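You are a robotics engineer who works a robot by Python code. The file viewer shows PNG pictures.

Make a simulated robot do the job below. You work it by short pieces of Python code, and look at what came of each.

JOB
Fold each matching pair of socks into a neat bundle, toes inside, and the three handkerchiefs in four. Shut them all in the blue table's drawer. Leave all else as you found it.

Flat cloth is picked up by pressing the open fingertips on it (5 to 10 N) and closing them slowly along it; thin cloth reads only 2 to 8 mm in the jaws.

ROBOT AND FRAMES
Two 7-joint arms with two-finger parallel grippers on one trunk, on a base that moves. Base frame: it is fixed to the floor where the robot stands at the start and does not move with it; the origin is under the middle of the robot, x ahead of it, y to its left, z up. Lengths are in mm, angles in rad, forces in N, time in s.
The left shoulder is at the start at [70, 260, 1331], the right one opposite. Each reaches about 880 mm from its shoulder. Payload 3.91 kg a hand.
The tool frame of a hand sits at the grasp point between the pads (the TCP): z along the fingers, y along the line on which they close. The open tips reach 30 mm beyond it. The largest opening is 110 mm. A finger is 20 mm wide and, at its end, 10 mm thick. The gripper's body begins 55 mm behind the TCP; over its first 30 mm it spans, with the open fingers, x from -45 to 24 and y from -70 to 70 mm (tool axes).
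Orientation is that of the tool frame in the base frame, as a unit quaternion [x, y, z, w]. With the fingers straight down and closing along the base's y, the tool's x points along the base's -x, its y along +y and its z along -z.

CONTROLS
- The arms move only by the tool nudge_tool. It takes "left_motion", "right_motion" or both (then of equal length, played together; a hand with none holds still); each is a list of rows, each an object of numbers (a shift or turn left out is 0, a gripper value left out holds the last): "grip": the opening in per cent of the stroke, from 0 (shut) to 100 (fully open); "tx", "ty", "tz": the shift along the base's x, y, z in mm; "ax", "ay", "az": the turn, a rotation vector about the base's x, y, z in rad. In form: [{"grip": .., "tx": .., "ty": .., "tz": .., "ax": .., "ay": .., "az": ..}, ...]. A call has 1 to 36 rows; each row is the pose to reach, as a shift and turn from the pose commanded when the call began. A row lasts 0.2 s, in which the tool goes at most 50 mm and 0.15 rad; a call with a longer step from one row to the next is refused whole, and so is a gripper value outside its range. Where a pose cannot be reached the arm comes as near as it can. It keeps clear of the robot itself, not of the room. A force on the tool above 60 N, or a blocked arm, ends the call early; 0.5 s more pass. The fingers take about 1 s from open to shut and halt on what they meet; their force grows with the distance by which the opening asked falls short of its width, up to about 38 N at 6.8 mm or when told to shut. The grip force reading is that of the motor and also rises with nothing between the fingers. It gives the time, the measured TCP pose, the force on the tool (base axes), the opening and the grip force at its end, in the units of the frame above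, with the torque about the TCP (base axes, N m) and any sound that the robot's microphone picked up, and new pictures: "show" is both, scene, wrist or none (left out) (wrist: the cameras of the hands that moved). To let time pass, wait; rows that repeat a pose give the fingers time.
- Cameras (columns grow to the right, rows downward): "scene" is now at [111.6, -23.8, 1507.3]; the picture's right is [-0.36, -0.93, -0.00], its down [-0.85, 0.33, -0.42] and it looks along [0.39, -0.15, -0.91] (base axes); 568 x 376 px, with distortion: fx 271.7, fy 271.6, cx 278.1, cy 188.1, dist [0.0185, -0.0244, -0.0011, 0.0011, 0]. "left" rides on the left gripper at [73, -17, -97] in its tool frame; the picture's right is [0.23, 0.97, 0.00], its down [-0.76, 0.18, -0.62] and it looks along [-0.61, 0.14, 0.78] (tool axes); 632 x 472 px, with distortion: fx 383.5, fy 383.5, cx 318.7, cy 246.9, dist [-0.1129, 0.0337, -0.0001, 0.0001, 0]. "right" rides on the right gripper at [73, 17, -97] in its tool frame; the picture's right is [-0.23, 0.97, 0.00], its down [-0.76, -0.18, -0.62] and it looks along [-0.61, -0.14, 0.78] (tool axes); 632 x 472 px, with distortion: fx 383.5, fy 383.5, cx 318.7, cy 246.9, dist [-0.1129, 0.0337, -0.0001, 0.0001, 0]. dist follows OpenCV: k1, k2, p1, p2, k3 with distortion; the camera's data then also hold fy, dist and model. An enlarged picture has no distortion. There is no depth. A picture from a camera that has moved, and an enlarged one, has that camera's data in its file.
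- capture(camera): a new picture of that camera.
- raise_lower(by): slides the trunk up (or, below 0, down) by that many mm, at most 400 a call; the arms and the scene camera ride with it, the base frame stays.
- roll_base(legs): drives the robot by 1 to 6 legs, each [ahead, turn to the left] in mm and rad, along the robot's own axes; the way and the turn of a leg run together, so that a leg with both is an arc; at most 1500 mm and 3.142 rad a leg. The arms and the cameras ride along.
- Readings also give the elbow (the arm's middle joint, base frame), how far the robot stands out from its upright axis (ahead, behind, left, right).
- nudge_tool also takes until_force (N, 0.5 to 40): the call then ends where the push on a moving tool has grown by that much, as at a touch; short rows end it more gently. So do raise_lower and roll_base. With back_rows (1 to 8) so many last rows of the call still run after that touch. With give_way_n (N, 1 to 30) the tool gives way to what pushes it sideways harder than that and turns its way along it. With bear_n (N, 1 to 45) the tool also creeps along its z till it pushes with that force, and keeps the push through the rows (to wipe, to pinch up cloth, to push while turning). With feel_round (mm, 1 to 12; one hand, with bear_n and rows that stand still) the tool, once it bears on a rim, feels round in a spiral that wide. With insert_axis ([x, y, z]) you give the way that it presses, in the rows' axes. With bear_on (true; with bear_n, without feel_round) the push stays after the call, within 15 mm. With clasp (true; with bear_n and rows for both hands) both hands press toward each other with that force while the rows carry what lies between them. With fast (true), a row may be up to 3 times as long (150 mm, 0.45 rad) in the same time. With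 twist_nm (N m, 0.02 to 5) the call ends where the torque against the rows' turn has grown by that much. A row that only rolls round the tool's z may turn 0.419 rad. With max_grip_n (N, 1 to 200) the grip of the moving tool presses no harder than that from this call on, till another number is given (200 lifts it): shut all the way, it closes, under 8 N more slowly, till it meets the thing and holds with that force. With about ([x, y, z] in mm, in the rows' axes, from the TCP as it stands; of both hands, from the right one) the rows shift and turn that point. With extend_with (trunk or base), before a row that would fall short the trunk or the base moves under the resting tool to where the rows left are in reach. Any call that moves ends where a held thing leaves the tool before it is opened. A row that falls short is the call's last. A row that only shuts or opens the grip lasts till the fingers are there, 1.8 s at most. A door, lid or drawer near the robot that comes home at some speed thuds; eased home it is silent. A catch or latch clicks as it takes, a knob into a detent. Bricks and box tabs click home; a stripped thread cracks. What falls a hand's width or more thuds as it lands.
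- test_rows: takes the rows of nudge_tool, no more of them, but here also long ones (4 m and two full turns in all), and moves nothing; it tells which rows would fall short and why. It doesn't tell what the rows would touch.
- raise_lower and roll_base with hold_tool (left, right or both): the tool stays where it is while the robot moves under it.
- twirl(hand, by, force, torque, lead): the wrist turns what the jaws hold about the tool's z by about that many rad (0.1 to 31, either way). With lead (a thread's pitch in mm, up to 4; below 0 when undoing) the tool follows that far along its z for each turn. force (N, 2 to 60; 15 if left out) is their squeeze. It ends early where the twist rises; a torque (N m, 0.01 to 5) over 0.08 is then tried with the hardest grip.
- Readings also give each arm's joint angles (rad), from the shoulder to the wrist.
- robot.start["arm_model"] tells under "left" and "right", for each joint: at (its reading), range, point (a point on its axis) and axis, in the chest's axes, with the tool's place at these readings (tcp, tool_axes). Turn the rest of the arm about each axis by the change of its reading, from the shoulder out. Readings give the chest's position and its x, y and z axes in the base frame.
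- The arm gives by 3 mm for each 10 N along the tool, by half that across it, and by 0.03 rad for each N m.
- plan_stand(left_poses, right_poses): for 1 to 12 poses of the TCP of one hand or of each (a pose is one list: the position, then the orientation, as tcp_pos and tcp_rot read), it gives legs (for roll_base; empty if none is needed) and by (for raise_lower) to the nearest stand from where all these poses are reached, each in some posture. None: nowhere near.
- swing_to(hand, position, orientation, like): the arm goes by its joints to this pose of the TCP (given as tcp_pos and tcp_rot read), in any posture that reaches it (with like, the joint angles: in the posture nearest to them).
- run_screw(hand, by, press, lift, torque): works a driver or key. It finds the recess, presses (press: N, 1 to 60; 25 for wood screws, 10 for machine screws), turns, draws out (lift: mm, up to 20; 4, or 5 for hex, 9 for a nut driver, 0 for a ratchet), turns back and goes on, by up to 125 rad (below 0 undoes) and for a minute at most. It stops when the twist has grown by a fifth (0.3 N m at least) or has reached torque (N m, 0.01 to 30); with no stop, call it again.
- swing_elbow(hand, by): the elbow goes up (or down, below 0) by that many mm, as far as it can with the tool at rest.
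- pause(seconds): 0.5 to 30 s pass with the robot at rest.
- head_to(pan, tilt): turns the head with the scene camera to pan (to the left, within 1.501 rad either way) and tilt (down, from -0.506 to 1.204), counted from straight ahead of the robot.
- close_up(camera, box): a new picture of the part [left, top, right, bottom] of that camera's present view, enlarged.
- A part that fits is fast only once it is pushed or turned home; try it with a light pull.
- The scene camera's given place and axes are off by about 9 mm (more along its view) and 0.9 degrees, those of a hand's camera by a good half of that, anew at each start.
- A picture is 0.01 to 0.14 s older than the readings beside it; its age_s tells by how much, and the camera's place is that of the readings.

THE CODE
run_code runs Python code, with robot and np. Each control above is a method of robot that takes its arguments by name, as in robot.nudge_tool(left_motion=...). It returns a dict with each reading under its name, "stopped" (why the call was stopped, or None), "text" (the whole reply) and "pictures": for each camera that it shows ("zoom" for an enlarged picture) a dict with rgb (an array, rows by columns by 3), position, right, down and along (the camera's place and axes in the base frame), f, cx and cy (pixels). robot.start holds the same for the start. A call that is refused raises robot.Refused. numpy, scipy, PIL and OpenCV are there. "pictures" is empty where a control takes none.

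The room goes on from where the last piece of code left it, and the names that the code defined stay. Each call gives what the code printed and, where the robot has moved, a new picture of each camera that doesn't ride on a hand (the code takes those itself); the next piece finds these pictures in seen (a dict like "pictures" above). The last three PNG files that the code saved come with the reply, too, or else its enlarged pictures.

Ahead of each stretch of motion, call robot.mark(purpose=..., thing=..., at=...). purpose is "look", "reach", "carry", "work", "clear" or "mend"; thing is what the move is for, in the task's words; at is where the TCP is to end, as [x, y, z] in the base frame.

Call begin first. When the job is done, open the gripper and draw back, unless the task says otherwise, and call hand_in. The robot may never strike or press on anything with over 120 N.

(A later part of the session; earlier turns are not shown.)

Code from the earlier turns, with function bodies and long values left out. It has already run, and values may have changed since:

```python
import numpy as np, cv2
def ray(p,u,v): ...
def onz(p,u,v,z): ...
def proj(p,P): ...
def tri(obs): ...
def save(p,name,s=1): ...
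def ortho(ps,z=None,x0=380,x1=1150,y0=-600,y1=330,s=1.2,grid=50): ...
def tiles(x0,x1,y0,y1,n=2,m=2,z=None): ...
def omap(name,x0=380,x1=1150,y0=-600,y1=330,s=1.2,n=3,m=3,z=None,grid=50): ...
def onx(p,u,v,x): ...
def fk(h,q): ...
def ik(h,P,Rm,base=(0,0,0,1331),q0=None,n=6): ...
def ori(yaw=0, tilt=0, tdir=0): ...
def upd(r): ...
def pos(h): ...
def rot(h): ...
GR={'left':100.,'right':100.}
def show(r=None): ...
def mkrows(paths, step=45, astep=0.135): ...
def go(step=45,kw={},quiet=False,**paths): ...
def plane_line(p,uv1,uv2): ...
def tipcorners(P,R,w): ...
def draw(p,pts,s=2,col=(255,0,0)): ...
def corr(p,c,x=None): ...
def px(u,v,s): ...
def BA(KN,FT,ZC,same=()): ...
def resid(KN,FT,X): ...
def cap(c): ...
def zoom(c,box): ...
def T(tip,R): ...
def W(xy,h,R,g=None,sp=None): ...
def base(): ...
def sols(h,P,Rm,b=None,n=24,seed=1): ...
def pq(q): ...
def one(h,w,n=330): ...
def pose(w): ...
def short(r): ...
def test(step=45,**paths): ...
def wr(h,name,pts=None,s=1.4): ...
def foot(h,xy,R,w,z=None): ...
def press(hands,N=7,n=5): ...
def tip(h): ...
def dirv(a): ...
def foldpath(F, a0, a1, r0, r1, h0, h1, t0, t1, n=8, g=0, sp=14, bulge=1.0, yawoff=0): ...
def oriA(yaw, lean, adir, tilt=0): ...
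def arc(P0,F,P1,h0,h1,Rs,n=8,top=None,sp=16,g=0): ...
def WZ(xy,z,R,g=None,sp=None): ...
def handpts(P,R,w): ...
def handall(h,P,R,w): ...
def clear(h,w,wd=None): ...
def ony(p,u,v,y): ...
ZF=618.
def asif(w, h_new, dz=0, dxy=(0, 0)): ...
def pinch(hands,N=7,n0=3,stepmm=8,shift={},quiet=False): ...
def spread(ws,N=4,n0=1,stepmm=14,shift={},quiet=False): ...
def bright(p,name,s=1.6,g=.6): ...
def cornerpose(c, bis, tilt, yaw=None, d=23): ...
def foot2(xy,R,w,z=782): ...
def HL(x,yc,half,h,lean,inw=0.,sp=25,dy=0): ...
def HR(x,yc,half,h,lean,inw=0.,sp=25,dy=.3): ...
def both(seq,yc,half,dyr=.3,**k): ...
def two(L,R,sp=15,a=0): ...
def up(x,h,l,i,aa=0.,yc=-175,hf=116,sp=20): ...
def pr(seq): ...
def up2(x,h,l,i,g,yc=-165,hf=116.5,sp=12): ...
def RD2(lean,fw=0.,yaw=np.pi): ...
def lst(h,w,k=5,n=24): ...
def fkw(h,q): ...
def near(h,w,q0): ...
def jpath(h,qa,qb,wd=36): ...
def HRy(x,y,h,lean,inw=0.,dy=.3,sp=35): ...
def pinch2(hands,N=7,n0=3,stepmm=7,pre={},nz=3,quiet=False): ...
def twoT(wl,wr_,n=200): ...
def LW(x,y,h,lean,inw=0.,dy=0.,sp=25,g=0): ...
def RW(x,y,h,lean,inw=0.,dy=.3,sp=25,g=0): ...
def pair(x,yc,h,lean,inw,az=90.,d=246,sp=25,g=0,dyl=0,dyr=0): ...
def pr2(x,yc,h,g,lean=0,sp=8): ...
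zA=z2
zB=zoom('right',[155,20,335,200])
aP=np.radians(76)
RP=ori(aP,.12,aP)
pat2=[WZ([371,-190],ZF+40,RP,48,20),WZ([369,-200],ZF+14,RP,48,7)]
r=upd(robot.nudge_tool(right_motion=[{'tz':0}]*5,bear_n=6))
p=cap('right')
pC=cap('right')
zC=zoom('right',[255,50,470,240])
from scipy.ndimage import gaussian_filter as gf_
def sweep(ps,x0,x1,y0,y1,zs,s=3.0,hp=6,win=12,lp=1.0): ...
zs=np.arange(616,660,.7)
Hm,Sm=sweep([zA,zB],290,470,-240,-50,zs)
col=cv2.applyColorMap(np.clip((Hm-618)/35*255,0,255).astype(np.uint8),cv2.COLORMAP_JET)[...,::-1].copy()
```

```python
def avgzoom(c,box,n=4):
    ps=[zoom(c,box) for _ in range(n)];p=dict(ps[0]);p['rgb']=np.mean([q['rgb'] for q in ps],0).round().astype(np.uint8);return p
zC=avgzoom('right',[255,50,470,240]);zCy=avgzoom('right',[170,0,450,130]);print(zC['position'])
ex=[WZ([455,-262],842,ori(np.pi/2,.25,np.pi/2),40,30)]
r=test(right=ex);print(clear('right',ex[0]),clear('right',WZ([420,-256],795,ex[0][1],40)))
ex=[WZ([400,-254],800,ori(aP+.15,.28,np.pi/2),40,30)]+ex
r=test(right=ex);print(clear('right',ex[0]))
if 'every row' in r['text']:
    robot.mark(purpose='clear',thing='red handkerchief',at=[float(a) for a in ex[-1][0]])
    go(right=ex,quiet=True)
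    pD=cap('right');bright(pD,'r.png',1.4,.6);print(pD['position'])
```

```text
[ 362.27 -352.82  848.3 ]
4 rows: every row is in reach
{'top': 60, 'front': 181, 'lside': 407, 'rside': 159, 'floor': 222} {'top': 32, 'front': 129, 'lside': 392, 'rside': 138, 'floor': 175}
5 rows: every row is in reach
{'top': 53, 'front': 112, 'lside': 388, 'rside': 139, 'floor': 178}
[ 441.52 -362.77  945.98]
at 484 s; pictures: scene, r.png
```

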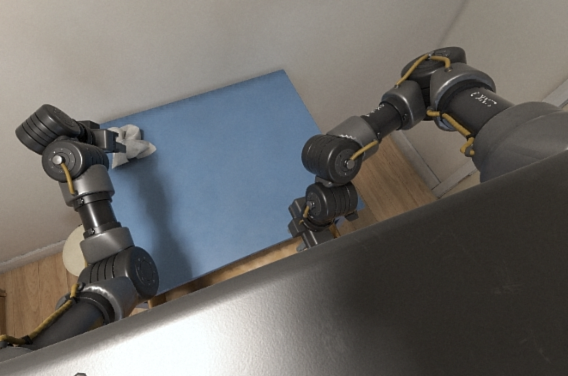

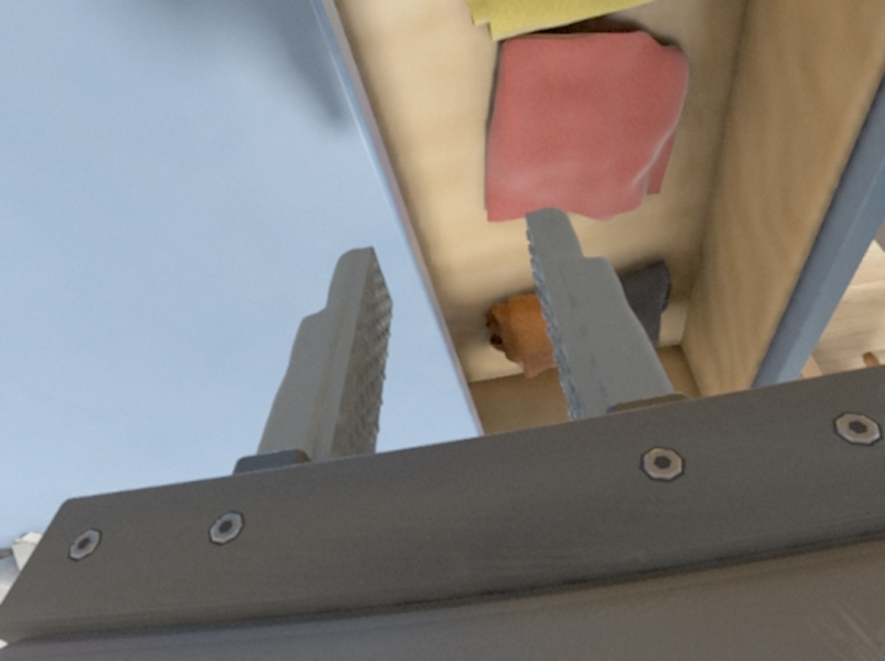

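```python
zD=avgzoom('right',[325,0,505,170],6);bright(zD,'r.png',2.0,.7)
Hm,Sm=sweep([zC,zD],290,470,-260,-50,np.arange(612,655,.7),win=14)
col=cv2.applyColorMap(np.clip((Hm-618)/35*255,0,255).astype(np.uint8),cv2.COLORMAP_JET)[...,::-1].copy();col[Sm<.3]//=3
save(np.hstack([ortho([zD],628,290,470,-260,-50,3.0,25),col]),'o.png')
print(list(range(-72,-250,-12)))
for x in (430,415,400,385,370,355,340,325):
    print(x,[ (int(round(Hm[int((470-x)*3),int((-50-y)*3)]-618)) if Sm[int((470-x)*3),int((-50-y)*3)]>.3 else None) for y in range(-72,-250,-12)])
print('near corner',tri([(pC,*px(624,254,1.4)),(pD,*px(661,193,1.4))]),'far corner',tri([(pC,*px(424,315,1.4)),(pD,*px(490,221,1.4))]))
```

```text
[-72, -84, -96, -108, -120, -132, -144, -156, -168, -180, -192, -204, -216, -228, -240]
430 [31, 7, 6, 6, 7, None, None, -6, -2, -3, -4, -5, -5, 7, None]
415 [37, 36, 35, 7, 9, 13, 14, 13, 14, 14, 12, -6, -1, 5, 7]
400 [None, None, 37, 7, 9, 12, 12, 11, 10, 9, 7, 7, 0, 3, None]
385 [2, 4, 5, 7, 9, 12, 12, 12, 12, 10, 7, 8, 2, 5, -6]
370 [None, None, None, None, None, None, None, 13, 13, 10, 9, 9, 2, 5, -2]
355 [None, None, None, None, None, None, None, 11, 12, 9, 9, 10, 10, 7, 12]
340 [None, None, 4, 12, 23, 28, 13, 11, 9, 7, 7, 5, -5, None, 26]
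325 [-6, -6, -2, 1, 8, 12, 12, 12, 11, 11, 3, -6, None, None, 37]
near corner (array([312.39, -73.46, 613.75]), [0.4, 0.4]) far corner (array([447.67, -90.59, 625.34]), [0.1, 0.1])
at 484 s; pictures: r.png, o.png
```

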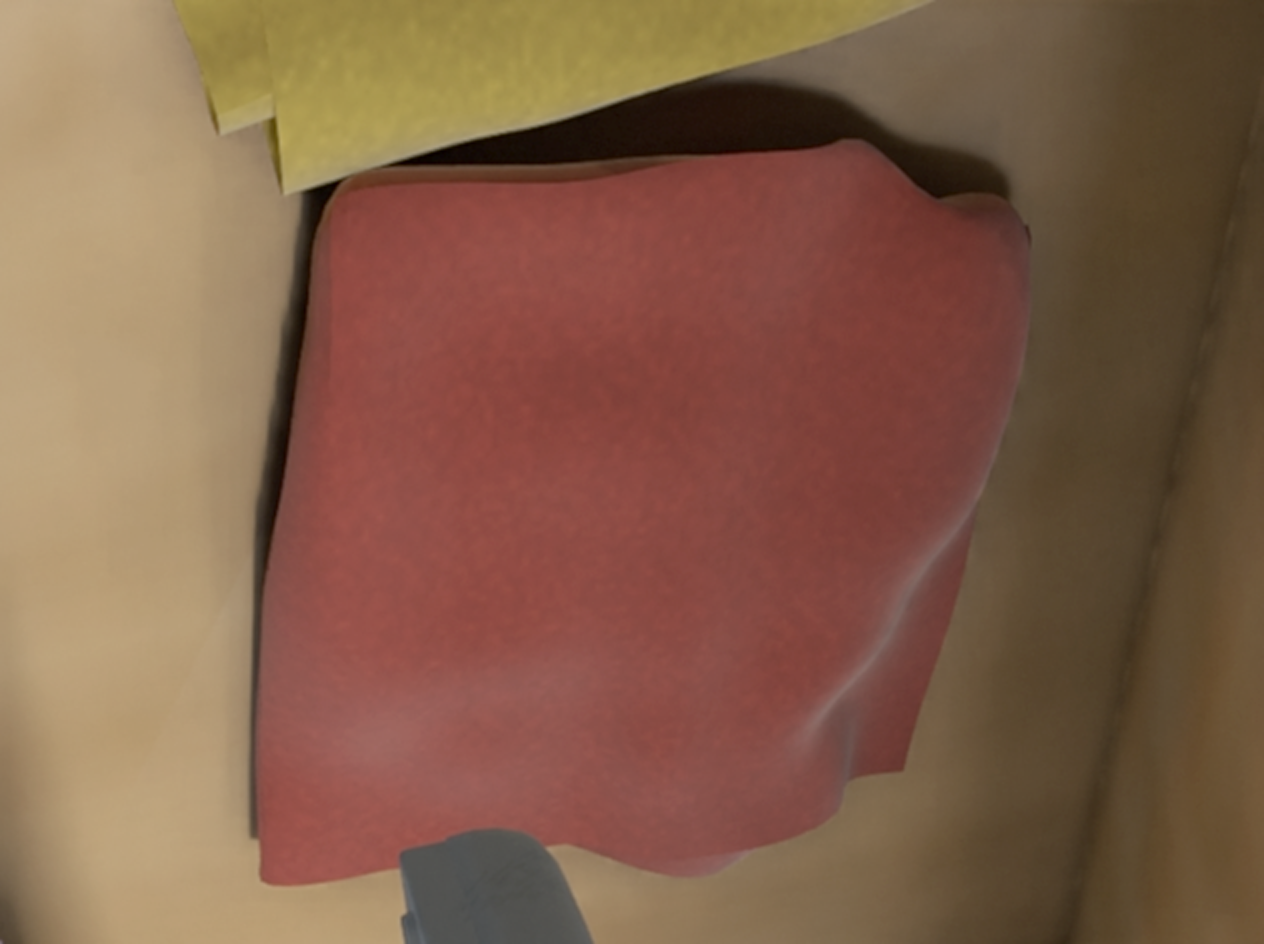

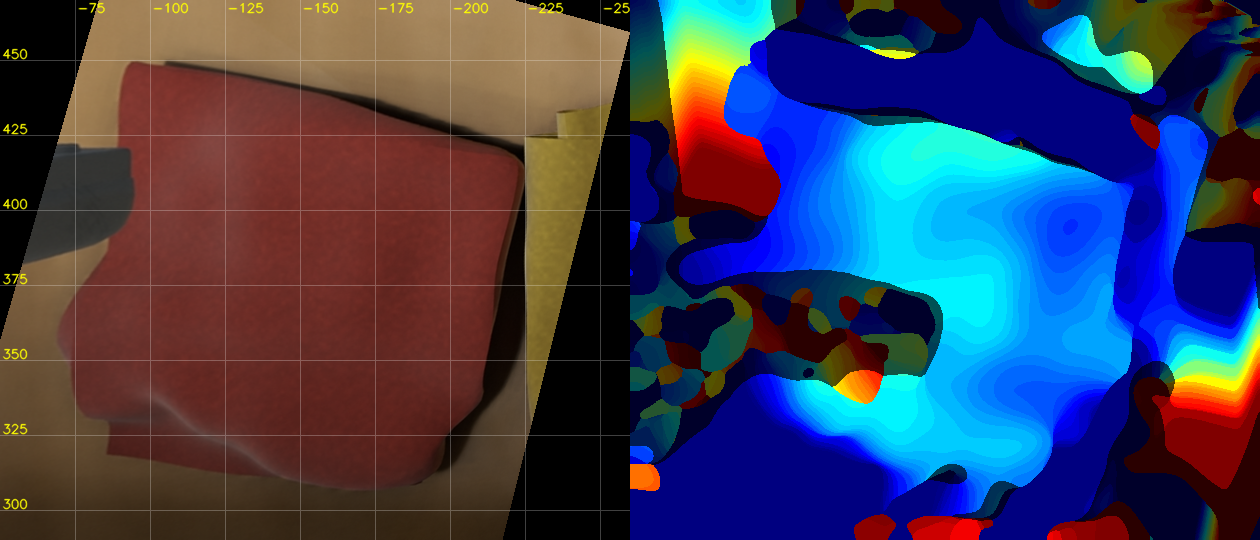

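```python
f1=onz(zD,*px(480,168,2.0),624);f2=onz(zD,*px(800,150,2.0),626);print(f1,f2)
fd=(f2-f1)[:2];fd/=np.linalg.norm(fd);fn=np.array([fd[1],-fd[0]]);print(fd,fn)
if fn[1]<0: fn=-fn
Fm=f1[:2]+fd*((364-f1[0])/fd[0]);print(Fm)
yF=float(np.arctan2(-fd[1],-fd[0]))+np.pi;print(yF)
def RF(lean,yaw=None): return oriA(yF if yaw is None else yaw,lean,(yF if yaw is None else yaw)+np.pi/2)
gF=Fm+fn*11
app=[WZ([400,-235],800,RF(-.15,2.2),30,30),WZ(gF+[4,-4],ZF+90,RF(-.1),27,30),WZ(gF,ZF+34,RF(-.03),27,20)]
lift=[WZ(gF,ZF+8,RF(0),27,12),WZ([368,-192],ZF+70,RD2(0,0,np.pi-.1),0,20),WZ([370,-200],ZF+135,RD2(0),0,20)]
for lnE in (0,-.15,-.3):
    layR=[WZ([370,-195],ZF+118,RD2(.05),0,12),WZ([370,-160],ZF+88,RD2(lnE*.3),0,14),WZ([370,-118],ZF+48,RD2(lnE*.7),0,14),WZ([370,-84],ZF+16,RD2(lnE),0,12)]
    print(lnE,end=' ');test(right=app+lift+layR)
for w in app+lift: print(clear('right',w))
```

```text
[ 393.88 -219.06  624.  ] [ 345.36 -210.09  626.  ]
[-0.98  0.18] [0.18 0.98]
[ 364.   -213.54]
2.95893314847833
0 41 rows: every row is in reach
-0.15 41 rows: every row is in reach
-0.3 40 rows: every row is in reach
{'top': 58, 'front': 116, 'lside': 343, 'rside': 149, 'floor': 178}
{'top': 40, 'front': 56, 'lside': 286, 'rside': 117, 'floor': 88}
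{'top': 22, 'front': 40, 'lside': 269, 'rside': 118, 'floor': 33}
{'top': 21, 'front': 41, 'lside': 267, 'rside': 120, 'floor': 8}
{'top': 24, 'front': 53, 'lside': 261, 'rside': 136, 'floor': 70}
{'top': 82, 'front': 92, 'lside': 288, 'rside': 160, 'floor': 135}
at 484 s; pictures: scene
```

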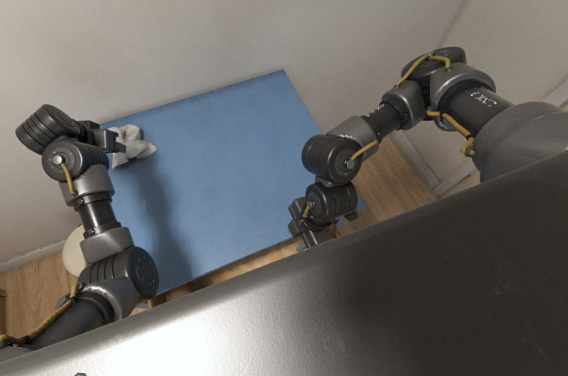

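```python
robot.mark(purpose='mend',thing='red handkerchief (lower half is folded under; grip the fold)',at=[float(a) for a in lift[0][0]])
go(right=app,quiet=True)
p=cap('right');ft=np.r_[foot2(gF,RF(0),27,ZF+6),foot2(gF,RF(0),47,ZF+6)]
im=draw(p,ft,1.4);save((255*(im/255.)**.6).astype(np.uint8),'r.png')
save(ortho([p],ZF+6,290,440,-270,-120,5.0,10),'o.png')
```

```text
at 488 s; pictures: scene, r.png, o.png
```

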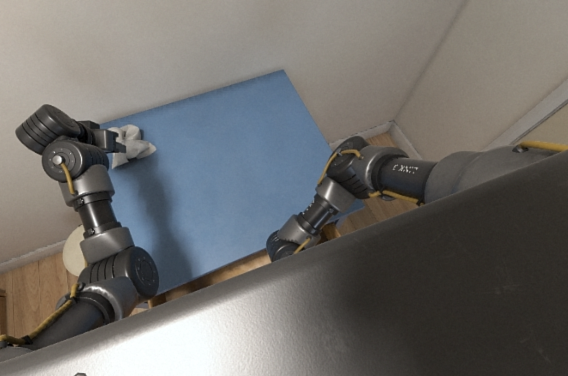

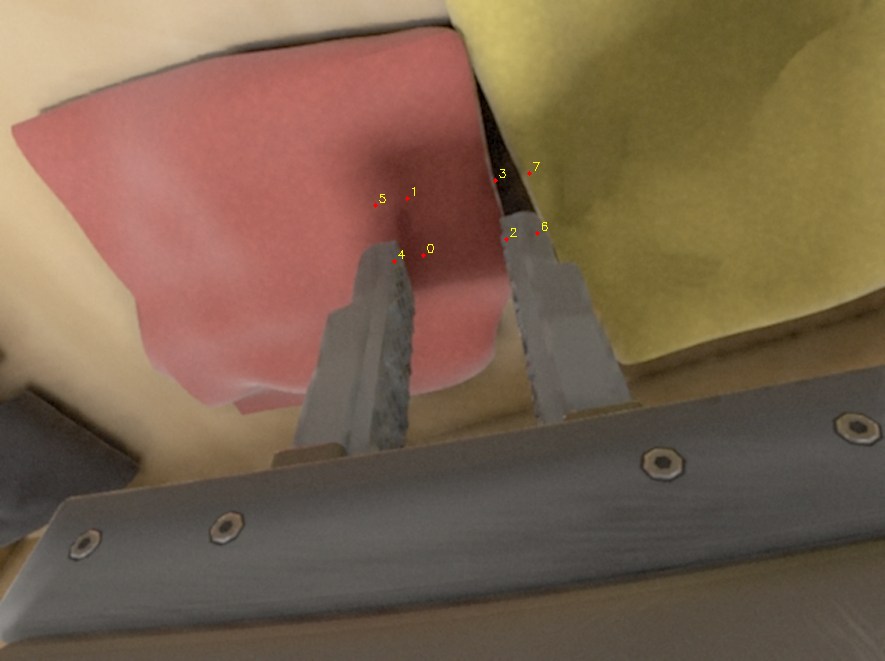

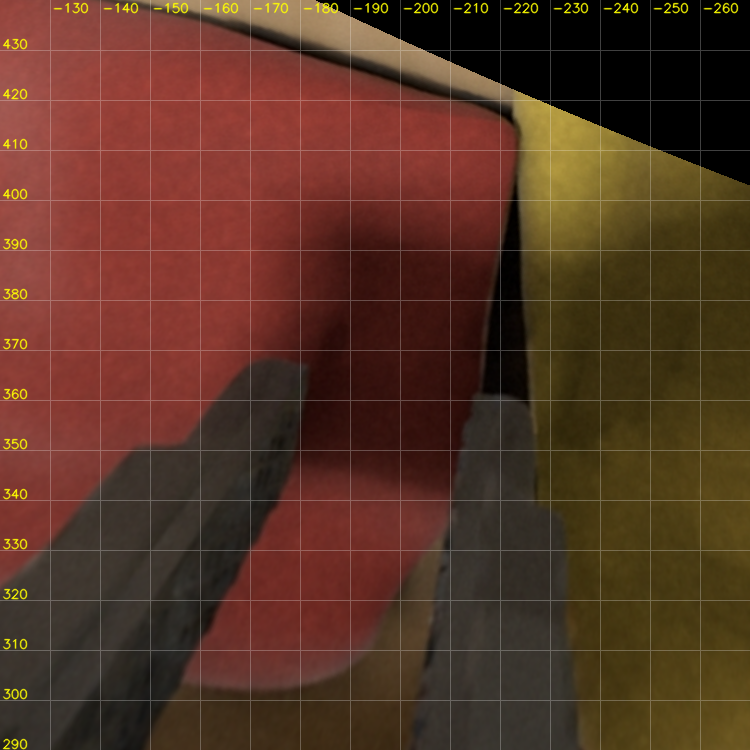

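```python
yF=np.pi-.245;fn=dirv(yF-np.pi/2);gF=np.array([361.3,-201.6])
go(right=[WZ(gF,ZF+18,RF(-.08),27,10),WZ(gF,ZF+8,RF(-.08),27,5)],quiet=True)
p=cap('right');bright(p,'r0.png',1.4,.6)
g0=GR['right'];rows=[{'grip':g0}]*3+[{'grip':float(a/1.1),'tx':float(fn[0]*(27-a)/2),'ty':float(fn[1]*(27-a)/2)} for a in (22,17,12)]+[{'grip':0,'tx':float(fn[0]*11),'ty':float(fn[1]*11)}]*3
r=upd(robot.nudge_tool(right_motion=rows,bear_n=5));GR['right']=0;show(r);print(tip('right'))
p=cap('right');bright(p,'r.png',1.4,.6)
```

```text
left [838.2  89.  929.3] z [0.38, -0.14, -0.91] y [0.34, 0.94, -0.0] F [-0.5 -0.4  0.2] w 36.4 gf 0.1 q [0.45, -0.1, 0.09, 1.56, 0.32, -1.61, -0.68]
right [ 363.8 -192.4  648.2] z [0.02, 0.08, -1.0] y [-0.24, -0.97, -0.08] F [ 0.9 -0.2  3.7] w 2.4 gf 37.9 q [0.66, 0.1, -2.2, 1.52, -0.63, -0.86, -0.13]
base [202.8, -124.4, -0.052] chest [201.4, -127.8, 1331.1] t 491.2
[ 364.4 -190.   618.3]
at 491 s; pictures: scene, r0.png, r.png
```

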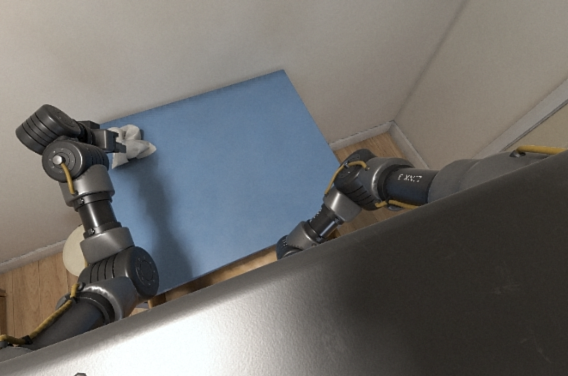

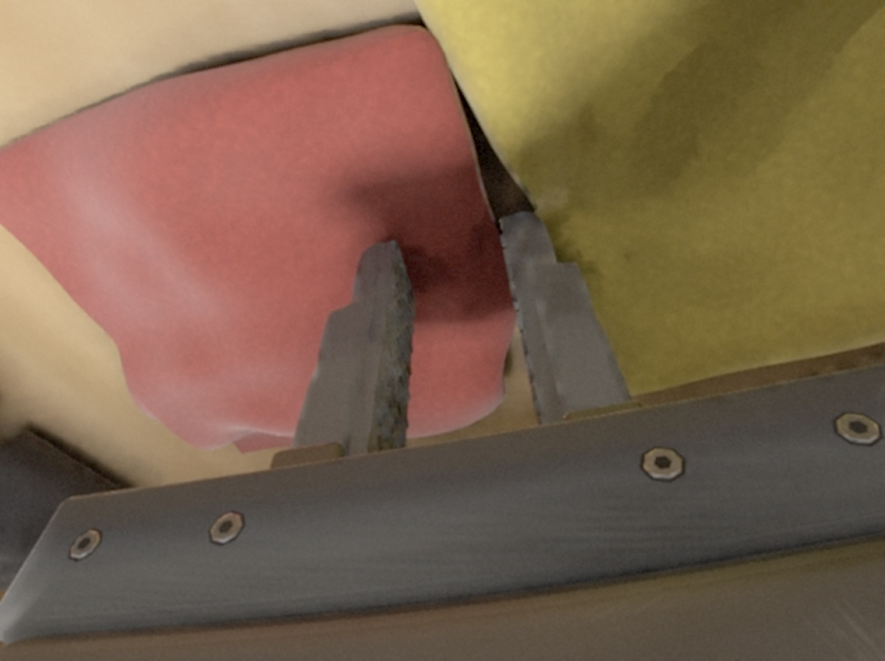

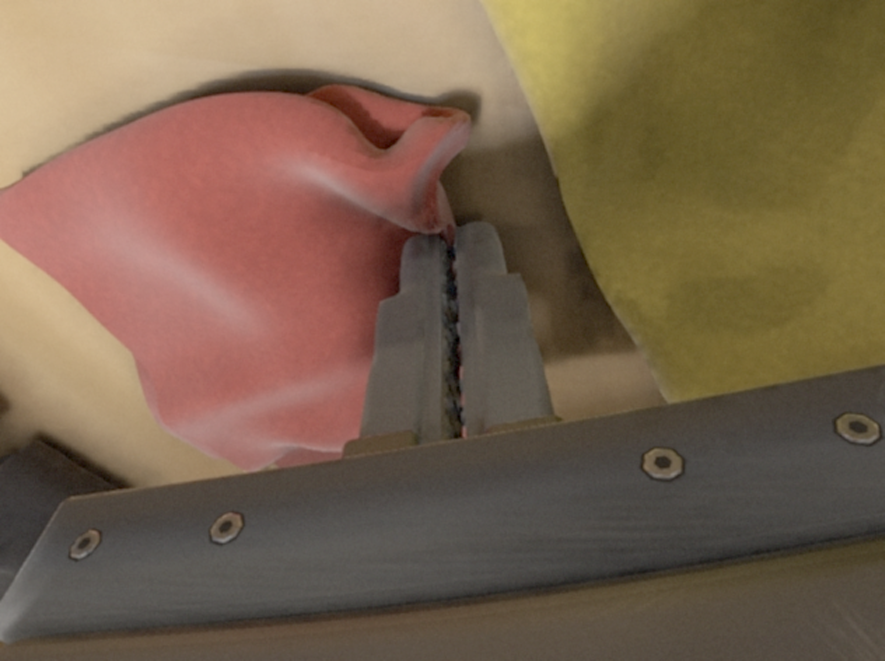

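```python
lift=[WZ([368,-185],ZF+60,RD2(0,0,np.pi-.12),0,20),WZ([370,-196],ZF+136,RD2(.05),0,20)]
r=test(right=lift)
go(right=lift,quiet=True)
p=cap('right');bright(p,'r.png',1.4,.6)
z2=zoom('right',[180,0,480,260]);bright(z2,'r2.png',1.7,.6)
```

```text
8 rows: every row is in reach
at 496 s; pictures: scene, r.png, r2.png
```

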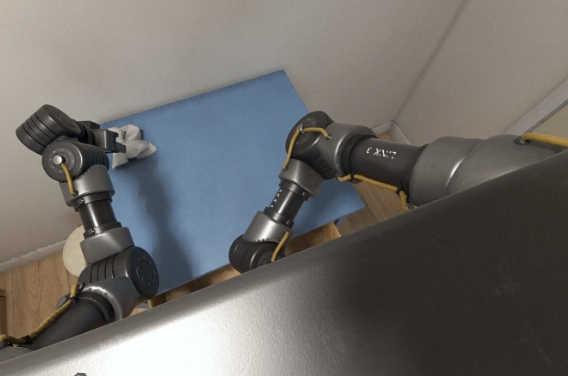

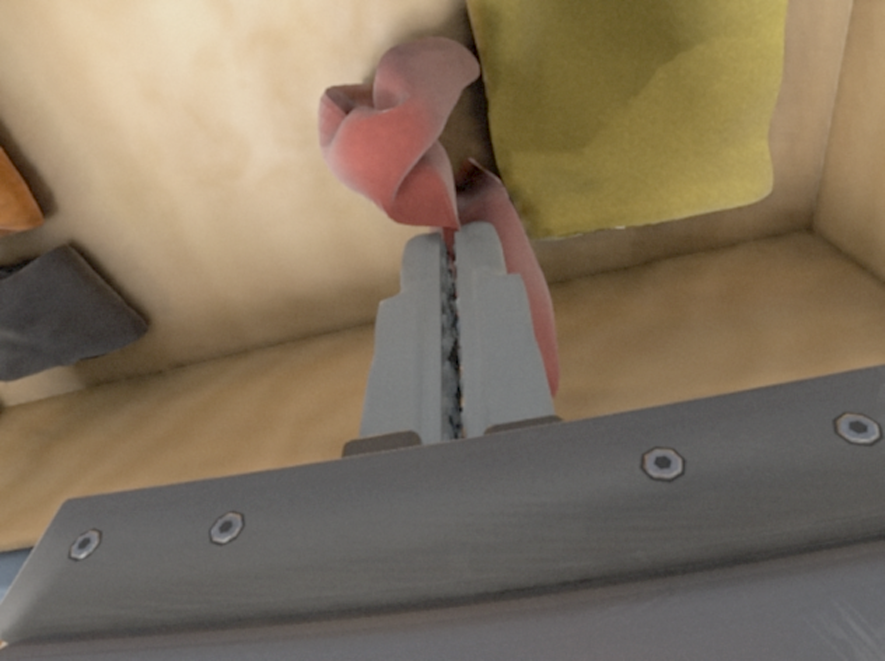

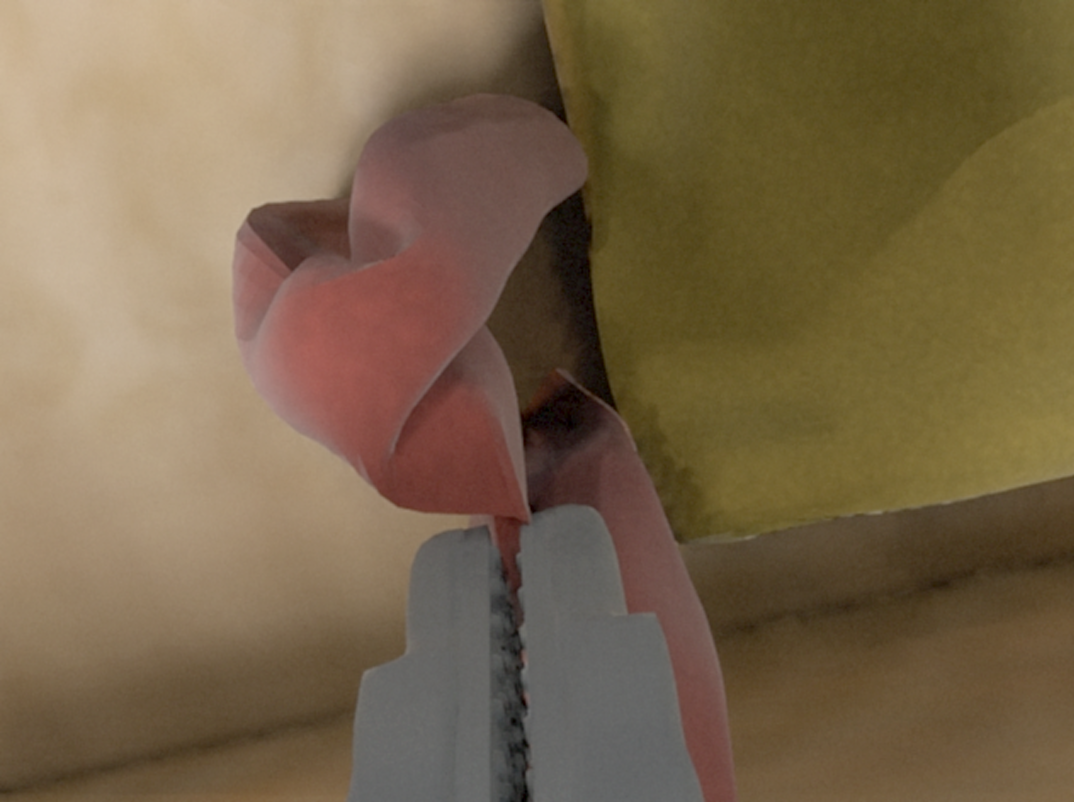

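```python
layR=[WZ([372,-186],ZF+120,RD2(.1),0,12),WZ([372,-148],ZF+92,RD2(.1),0,16)]
lay3=[WZ([372,-110],ZF+55,RD2(.12),0,14),WZ([372,-76],ZF+17,RD2(.15),0,12)]
r=test(right=layR+lay3)
if 'every row' not in r['text']:
    layR=[WZ([372,-186],ZF+120,RD2(.05),0,12),WZ([372,-148],ZF+92,RD2(0),0,16)];r=test(right=layR)
go(right=layR,quiet=True)
p=cap('right');bright(p,'r.png',1.4,.6)
```

```text
14 rows: right hand would fall short: row 8, 9, 10, 11, 12, 13, 14 (row 8: the arm would meet the robot's body; short by 5.0 mm and 0.0 rad; the last pose is in reach with the trunk moved by -50.0 mm; )
5 rows: every row is in reach
at 498 s; pictures: scene, r.png
```

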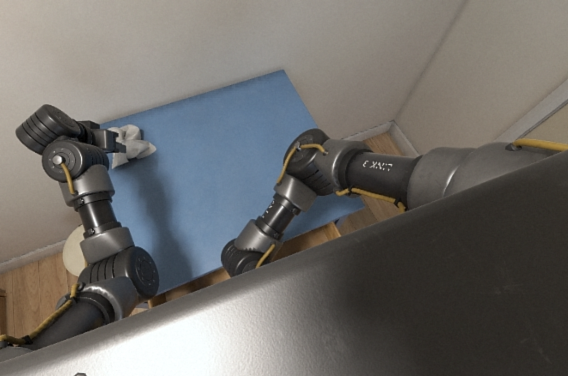

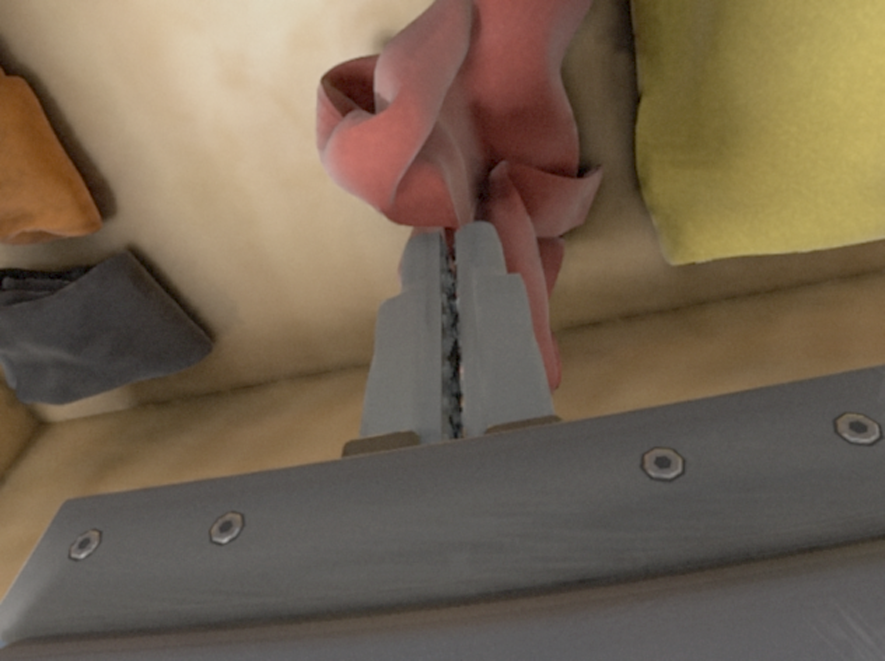

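```python
z2=avgzoom('right',[200,0,460,230],3);bright(z2,'r2.png',1.9,.55)
```

```text
at 498 s; pictures: r2.png
```

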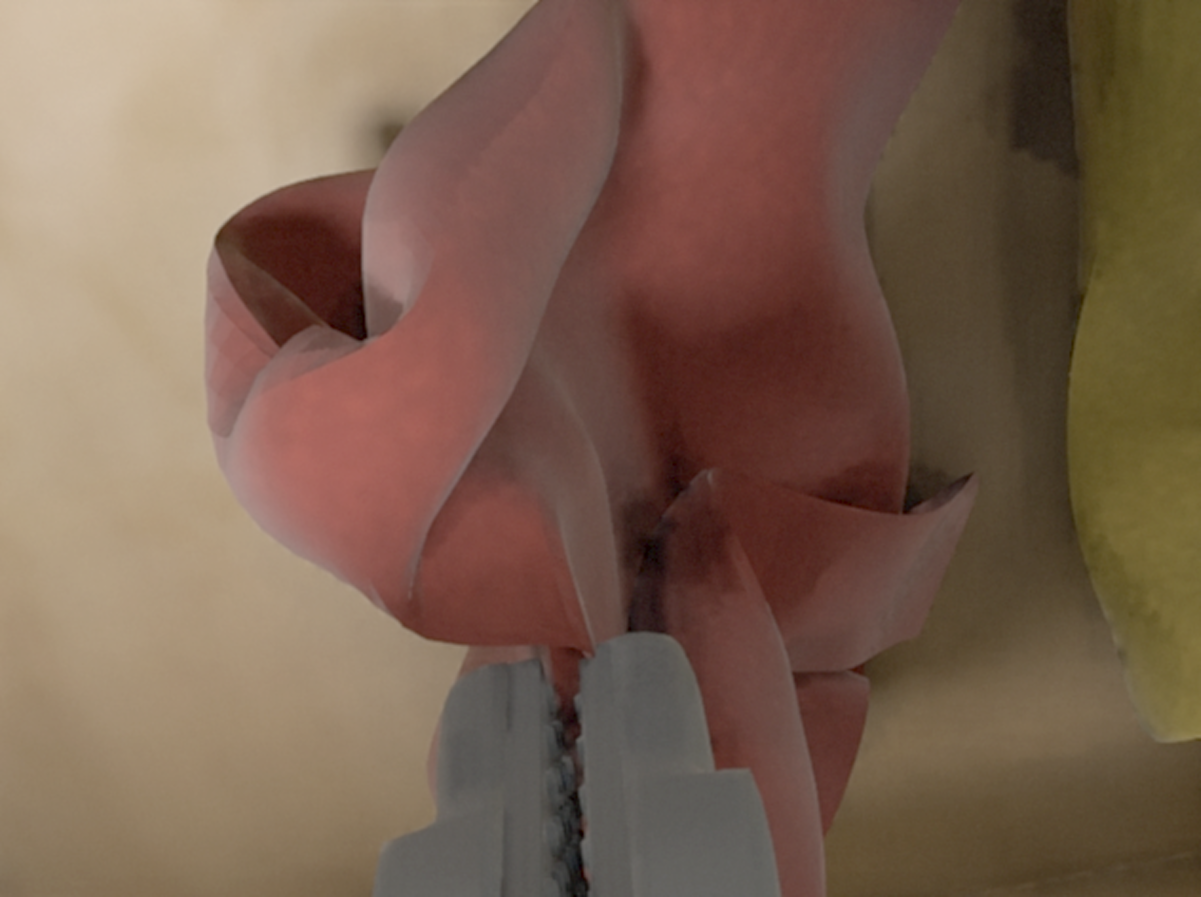

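```python
lay3=[WZ([372,-108],ZF+58,RD2(0),0,14),WZ([372,-66],ZF+16,RD2(-.02),0,12)]
r=test(right=lay3)
if 'every row' not in r['text']:
    lay3=[WZ([372,-108],ZF+58,RD2(-.08),0,14),WZ([372,-68],ZF+16,RD2(-.12),0,12)];r=test(right=lay3)
print(clear('right',lay3[-1],20))
go(right=lay3,quiet=True)
p=cap('right');bright(p,'r.png',1.4,.6)
```

```text
9 rows: right hand would fall short: row 9 (row 9: the arm would meet the robot's body; short by 12.0 mm and 0.0 rad; another posture of the arm reaches the last pose; )
9 rows: every row is in reach
{'top': 14, 'front': 59, 'lside': 150, 'rside': 243, 'floor': 14}
at 500 s; pictures: scene, r.png
```

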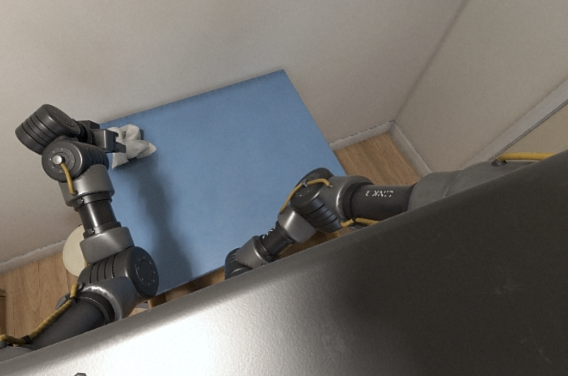

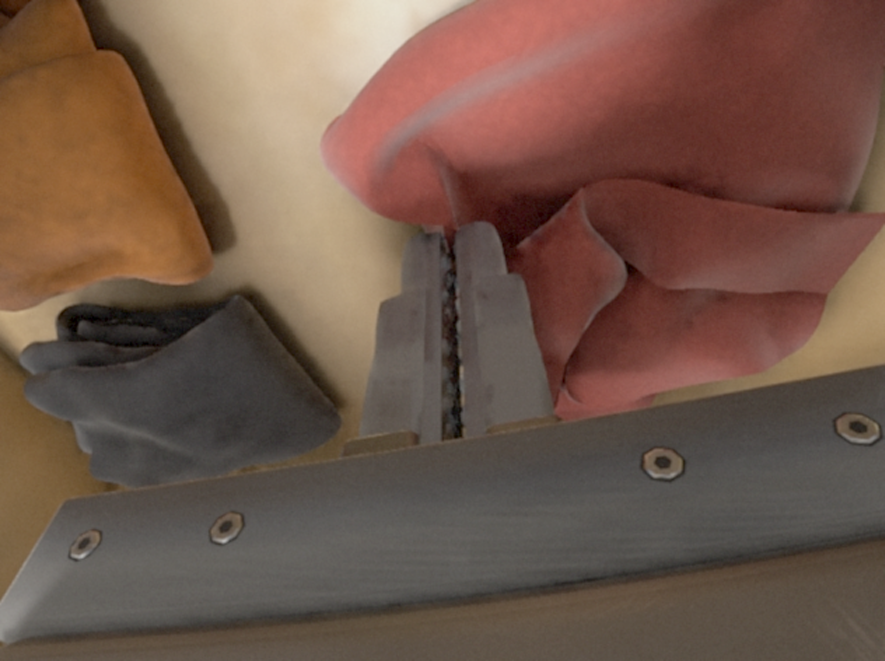

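```python
rel=[WZ([370,-66],ZF+16,RD2(-.13),14,3),WZ([370,-48],ZF+20,RD2(-.22),16,7),WZ([370,-55],ZF+65,RD2(-.25),20,25),WZ([392,-130],ZF+150,RD2(-.2,.1),28,30)]
r=test(right=rel);print([clear('right',w) for w in rel])
if 'every row' in r['text']:
    go(right=rel,quiet=True)
    pA=cap('right');bright(pA,'r.png',1.4,.6)
    zA=avgzoom('right',[190,0,450,230],3);bright(zA,'r2.png',1.8,.65)
    save(ortho([pA],ZF+7,270,480,-260,20,3.2,25),'o.png')
```

```text
11 rows: every row is in reach
[{'top': 16, 'front': 57, 'lside': 149, 'rside': 244, 'floor': 14}, {'top': 16, 'front': 57, 'lside': 139, 'rside': 252, 'floor': 16}, {'top': 16, 'front': 57, 'lside': 155, 'rside': 246, 'floor': 60}, {'top': 77, 'front': 110, 'lside': 250, 'rside': 203, 'floor': 144}]
at 503 s; pictures: scene, r.png, r2.png, o.png
```

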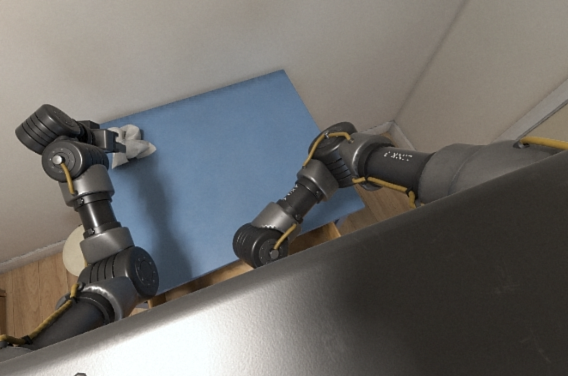

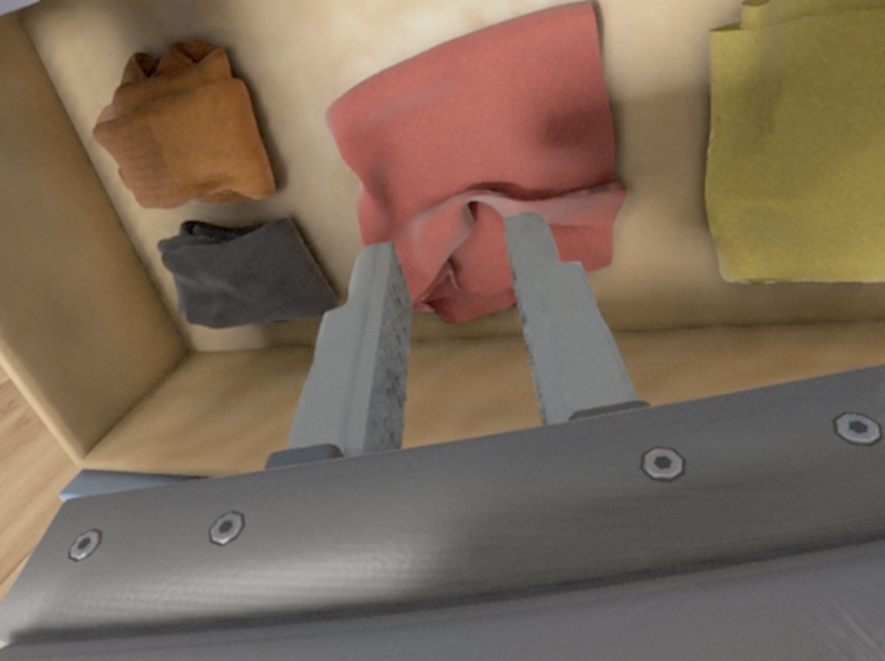

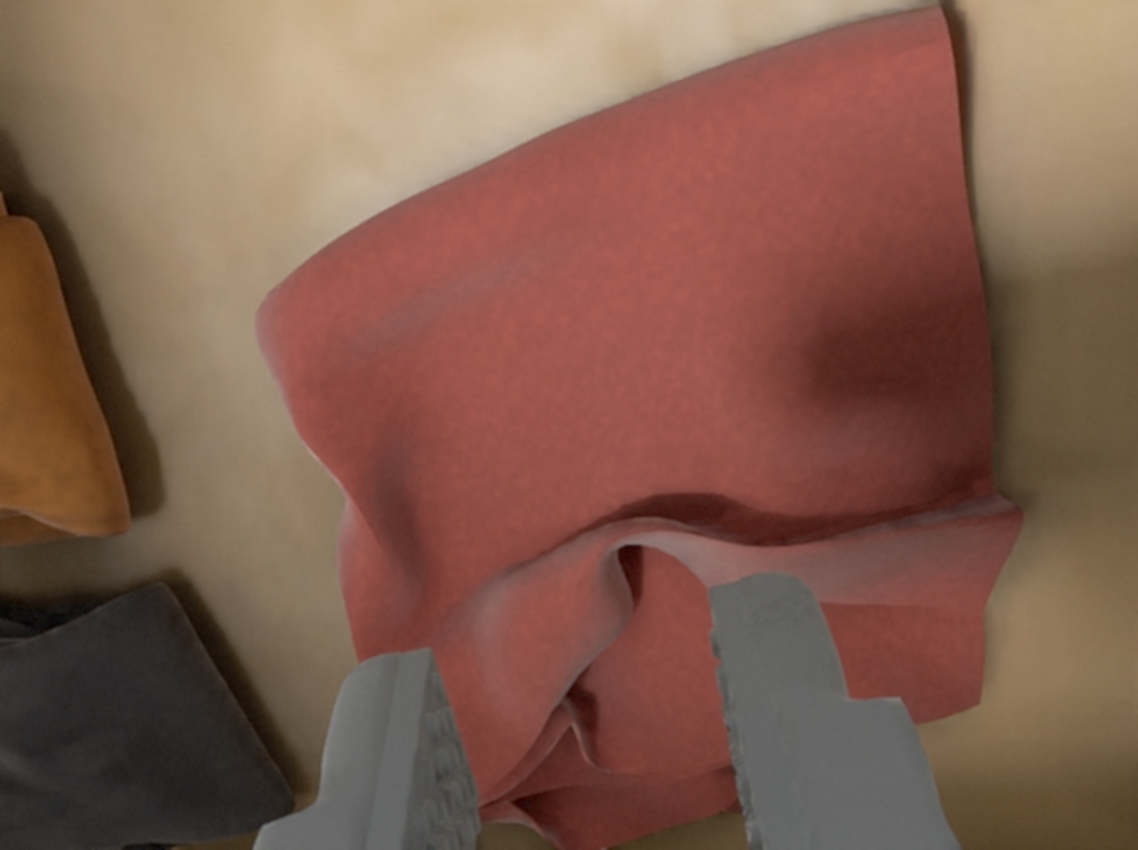

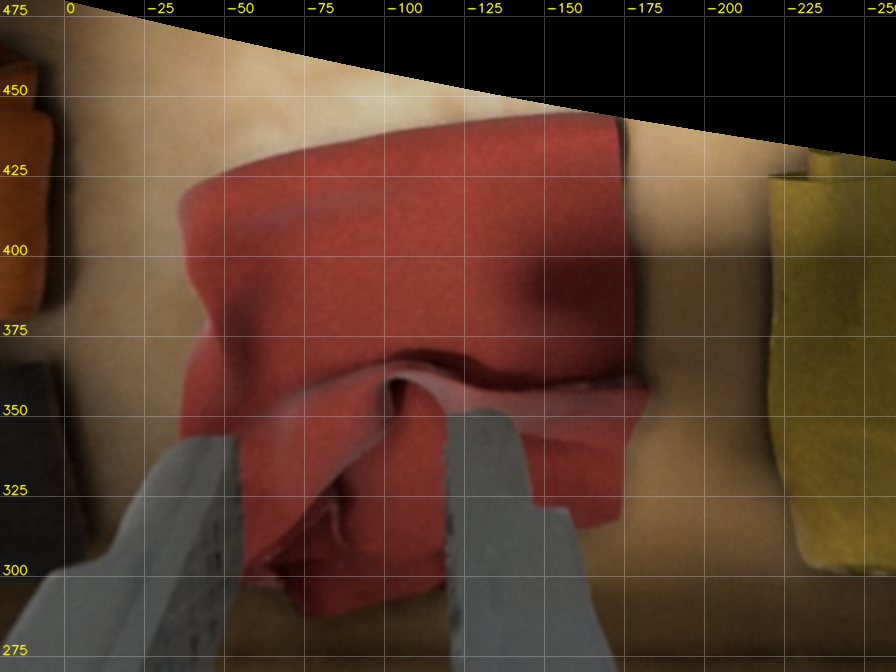

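```python
RS=ori(np.pi/2,.15,np.pi/2)
hv=[WZ([376,-158],ZF+140,ori(2.2,.2,np.pi/2),24,30),WZ([368,-160],ZF+75,RS,22,25)]
r=test(right=hv+[WZ([364,-150],ZF+5,RS,22,25),WZ([350,-150],ZF+5,RS,48,25),WZ([350,-95],ZF+5,ori(np.pi/2,.25,np.pi/2),48,25)]);print([clear('right',w) for w in hv])
if 'every row' in r['text']:
    robot.mark(purpose='mend',thing='red handkerchief (smooth the ridge)',at=[364,-155,ZF+35])
    go(right=hv,quiet=True)
    pB=cap('right');bright(pB,'r.png',1.4,.6)
    zB=avgzoom('right',[190,60,500,330],4);bright(zB,'r2.png',1.8,.65)
    Hm,Sm=sweep([zA,zB],280,460,-200,-20,np.arange(612,660,.7),win=10)
    col=cv2.applyColorMap(np.clip((Hm-616)/35*255,0,255).astype(np.uint8),cv2.COLORMAP_JET)[...,::-1].copy();col[Sm<.3]//=3
    save(np.hstack([ortho([zB],626,280,460,-200,-20,3.0,25),col]),'o.png')
    print(list(range(-44,-190,-12)))
    for x in (430,415,400,385,370,355,340,325,310):
        print(x,[ (int(round(Hm[int((460-x)*3),int((-20-y)*3)]-616)) if Sm[int((460-x)*3),int((-20-y)*3)]>.3 else None) for y in range(-44,-190,-12)])
```

```text
20 rows: every row is in reach
[{'top': 73, 'front': 85, 'lside': 267, 'rside': 160, 'floor': 136}, {'top': 41, 'front': 38, 'lside': 273, 'rside': 136, 'floor': 74}]
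[-44, -56, -68, -80, -92, -104, -116, -128, -140, -152, -164, -176, -188]
430 [39, None, None, None, 33, None, 13, 14, 14, None, 10, -3, 2]
415 [None, None, None, None, -1, None, None, None, 12, 10, 7, -2, 14]
400 [21, None, 11, 39, None, None, None, None, 14, None, None, 1, 0]
385 [32, 28, 8, 7, 7, 7, 9, 11, 14, 44, 11, None, 5]
370 [21, 11, None, None, 25, None, 11, 11, 16, 7, 5, None, 44]
355 [None, 42, None, 2, -4, None, 16, 24, None, 2, None, None, 31]
340 [None, None, None, None, None, None, None, None, 44, 7, 4, 23, 42]
325 [None, None, None, 25, 7, 11, 13, None, None, None, 0, 22, None]
310 [None, 38, 35, 12, 41, 13, 14, 40, 22, None, 6, None, None]
at 506 s; pictures: scene, r.png, r2.png, o.png
```

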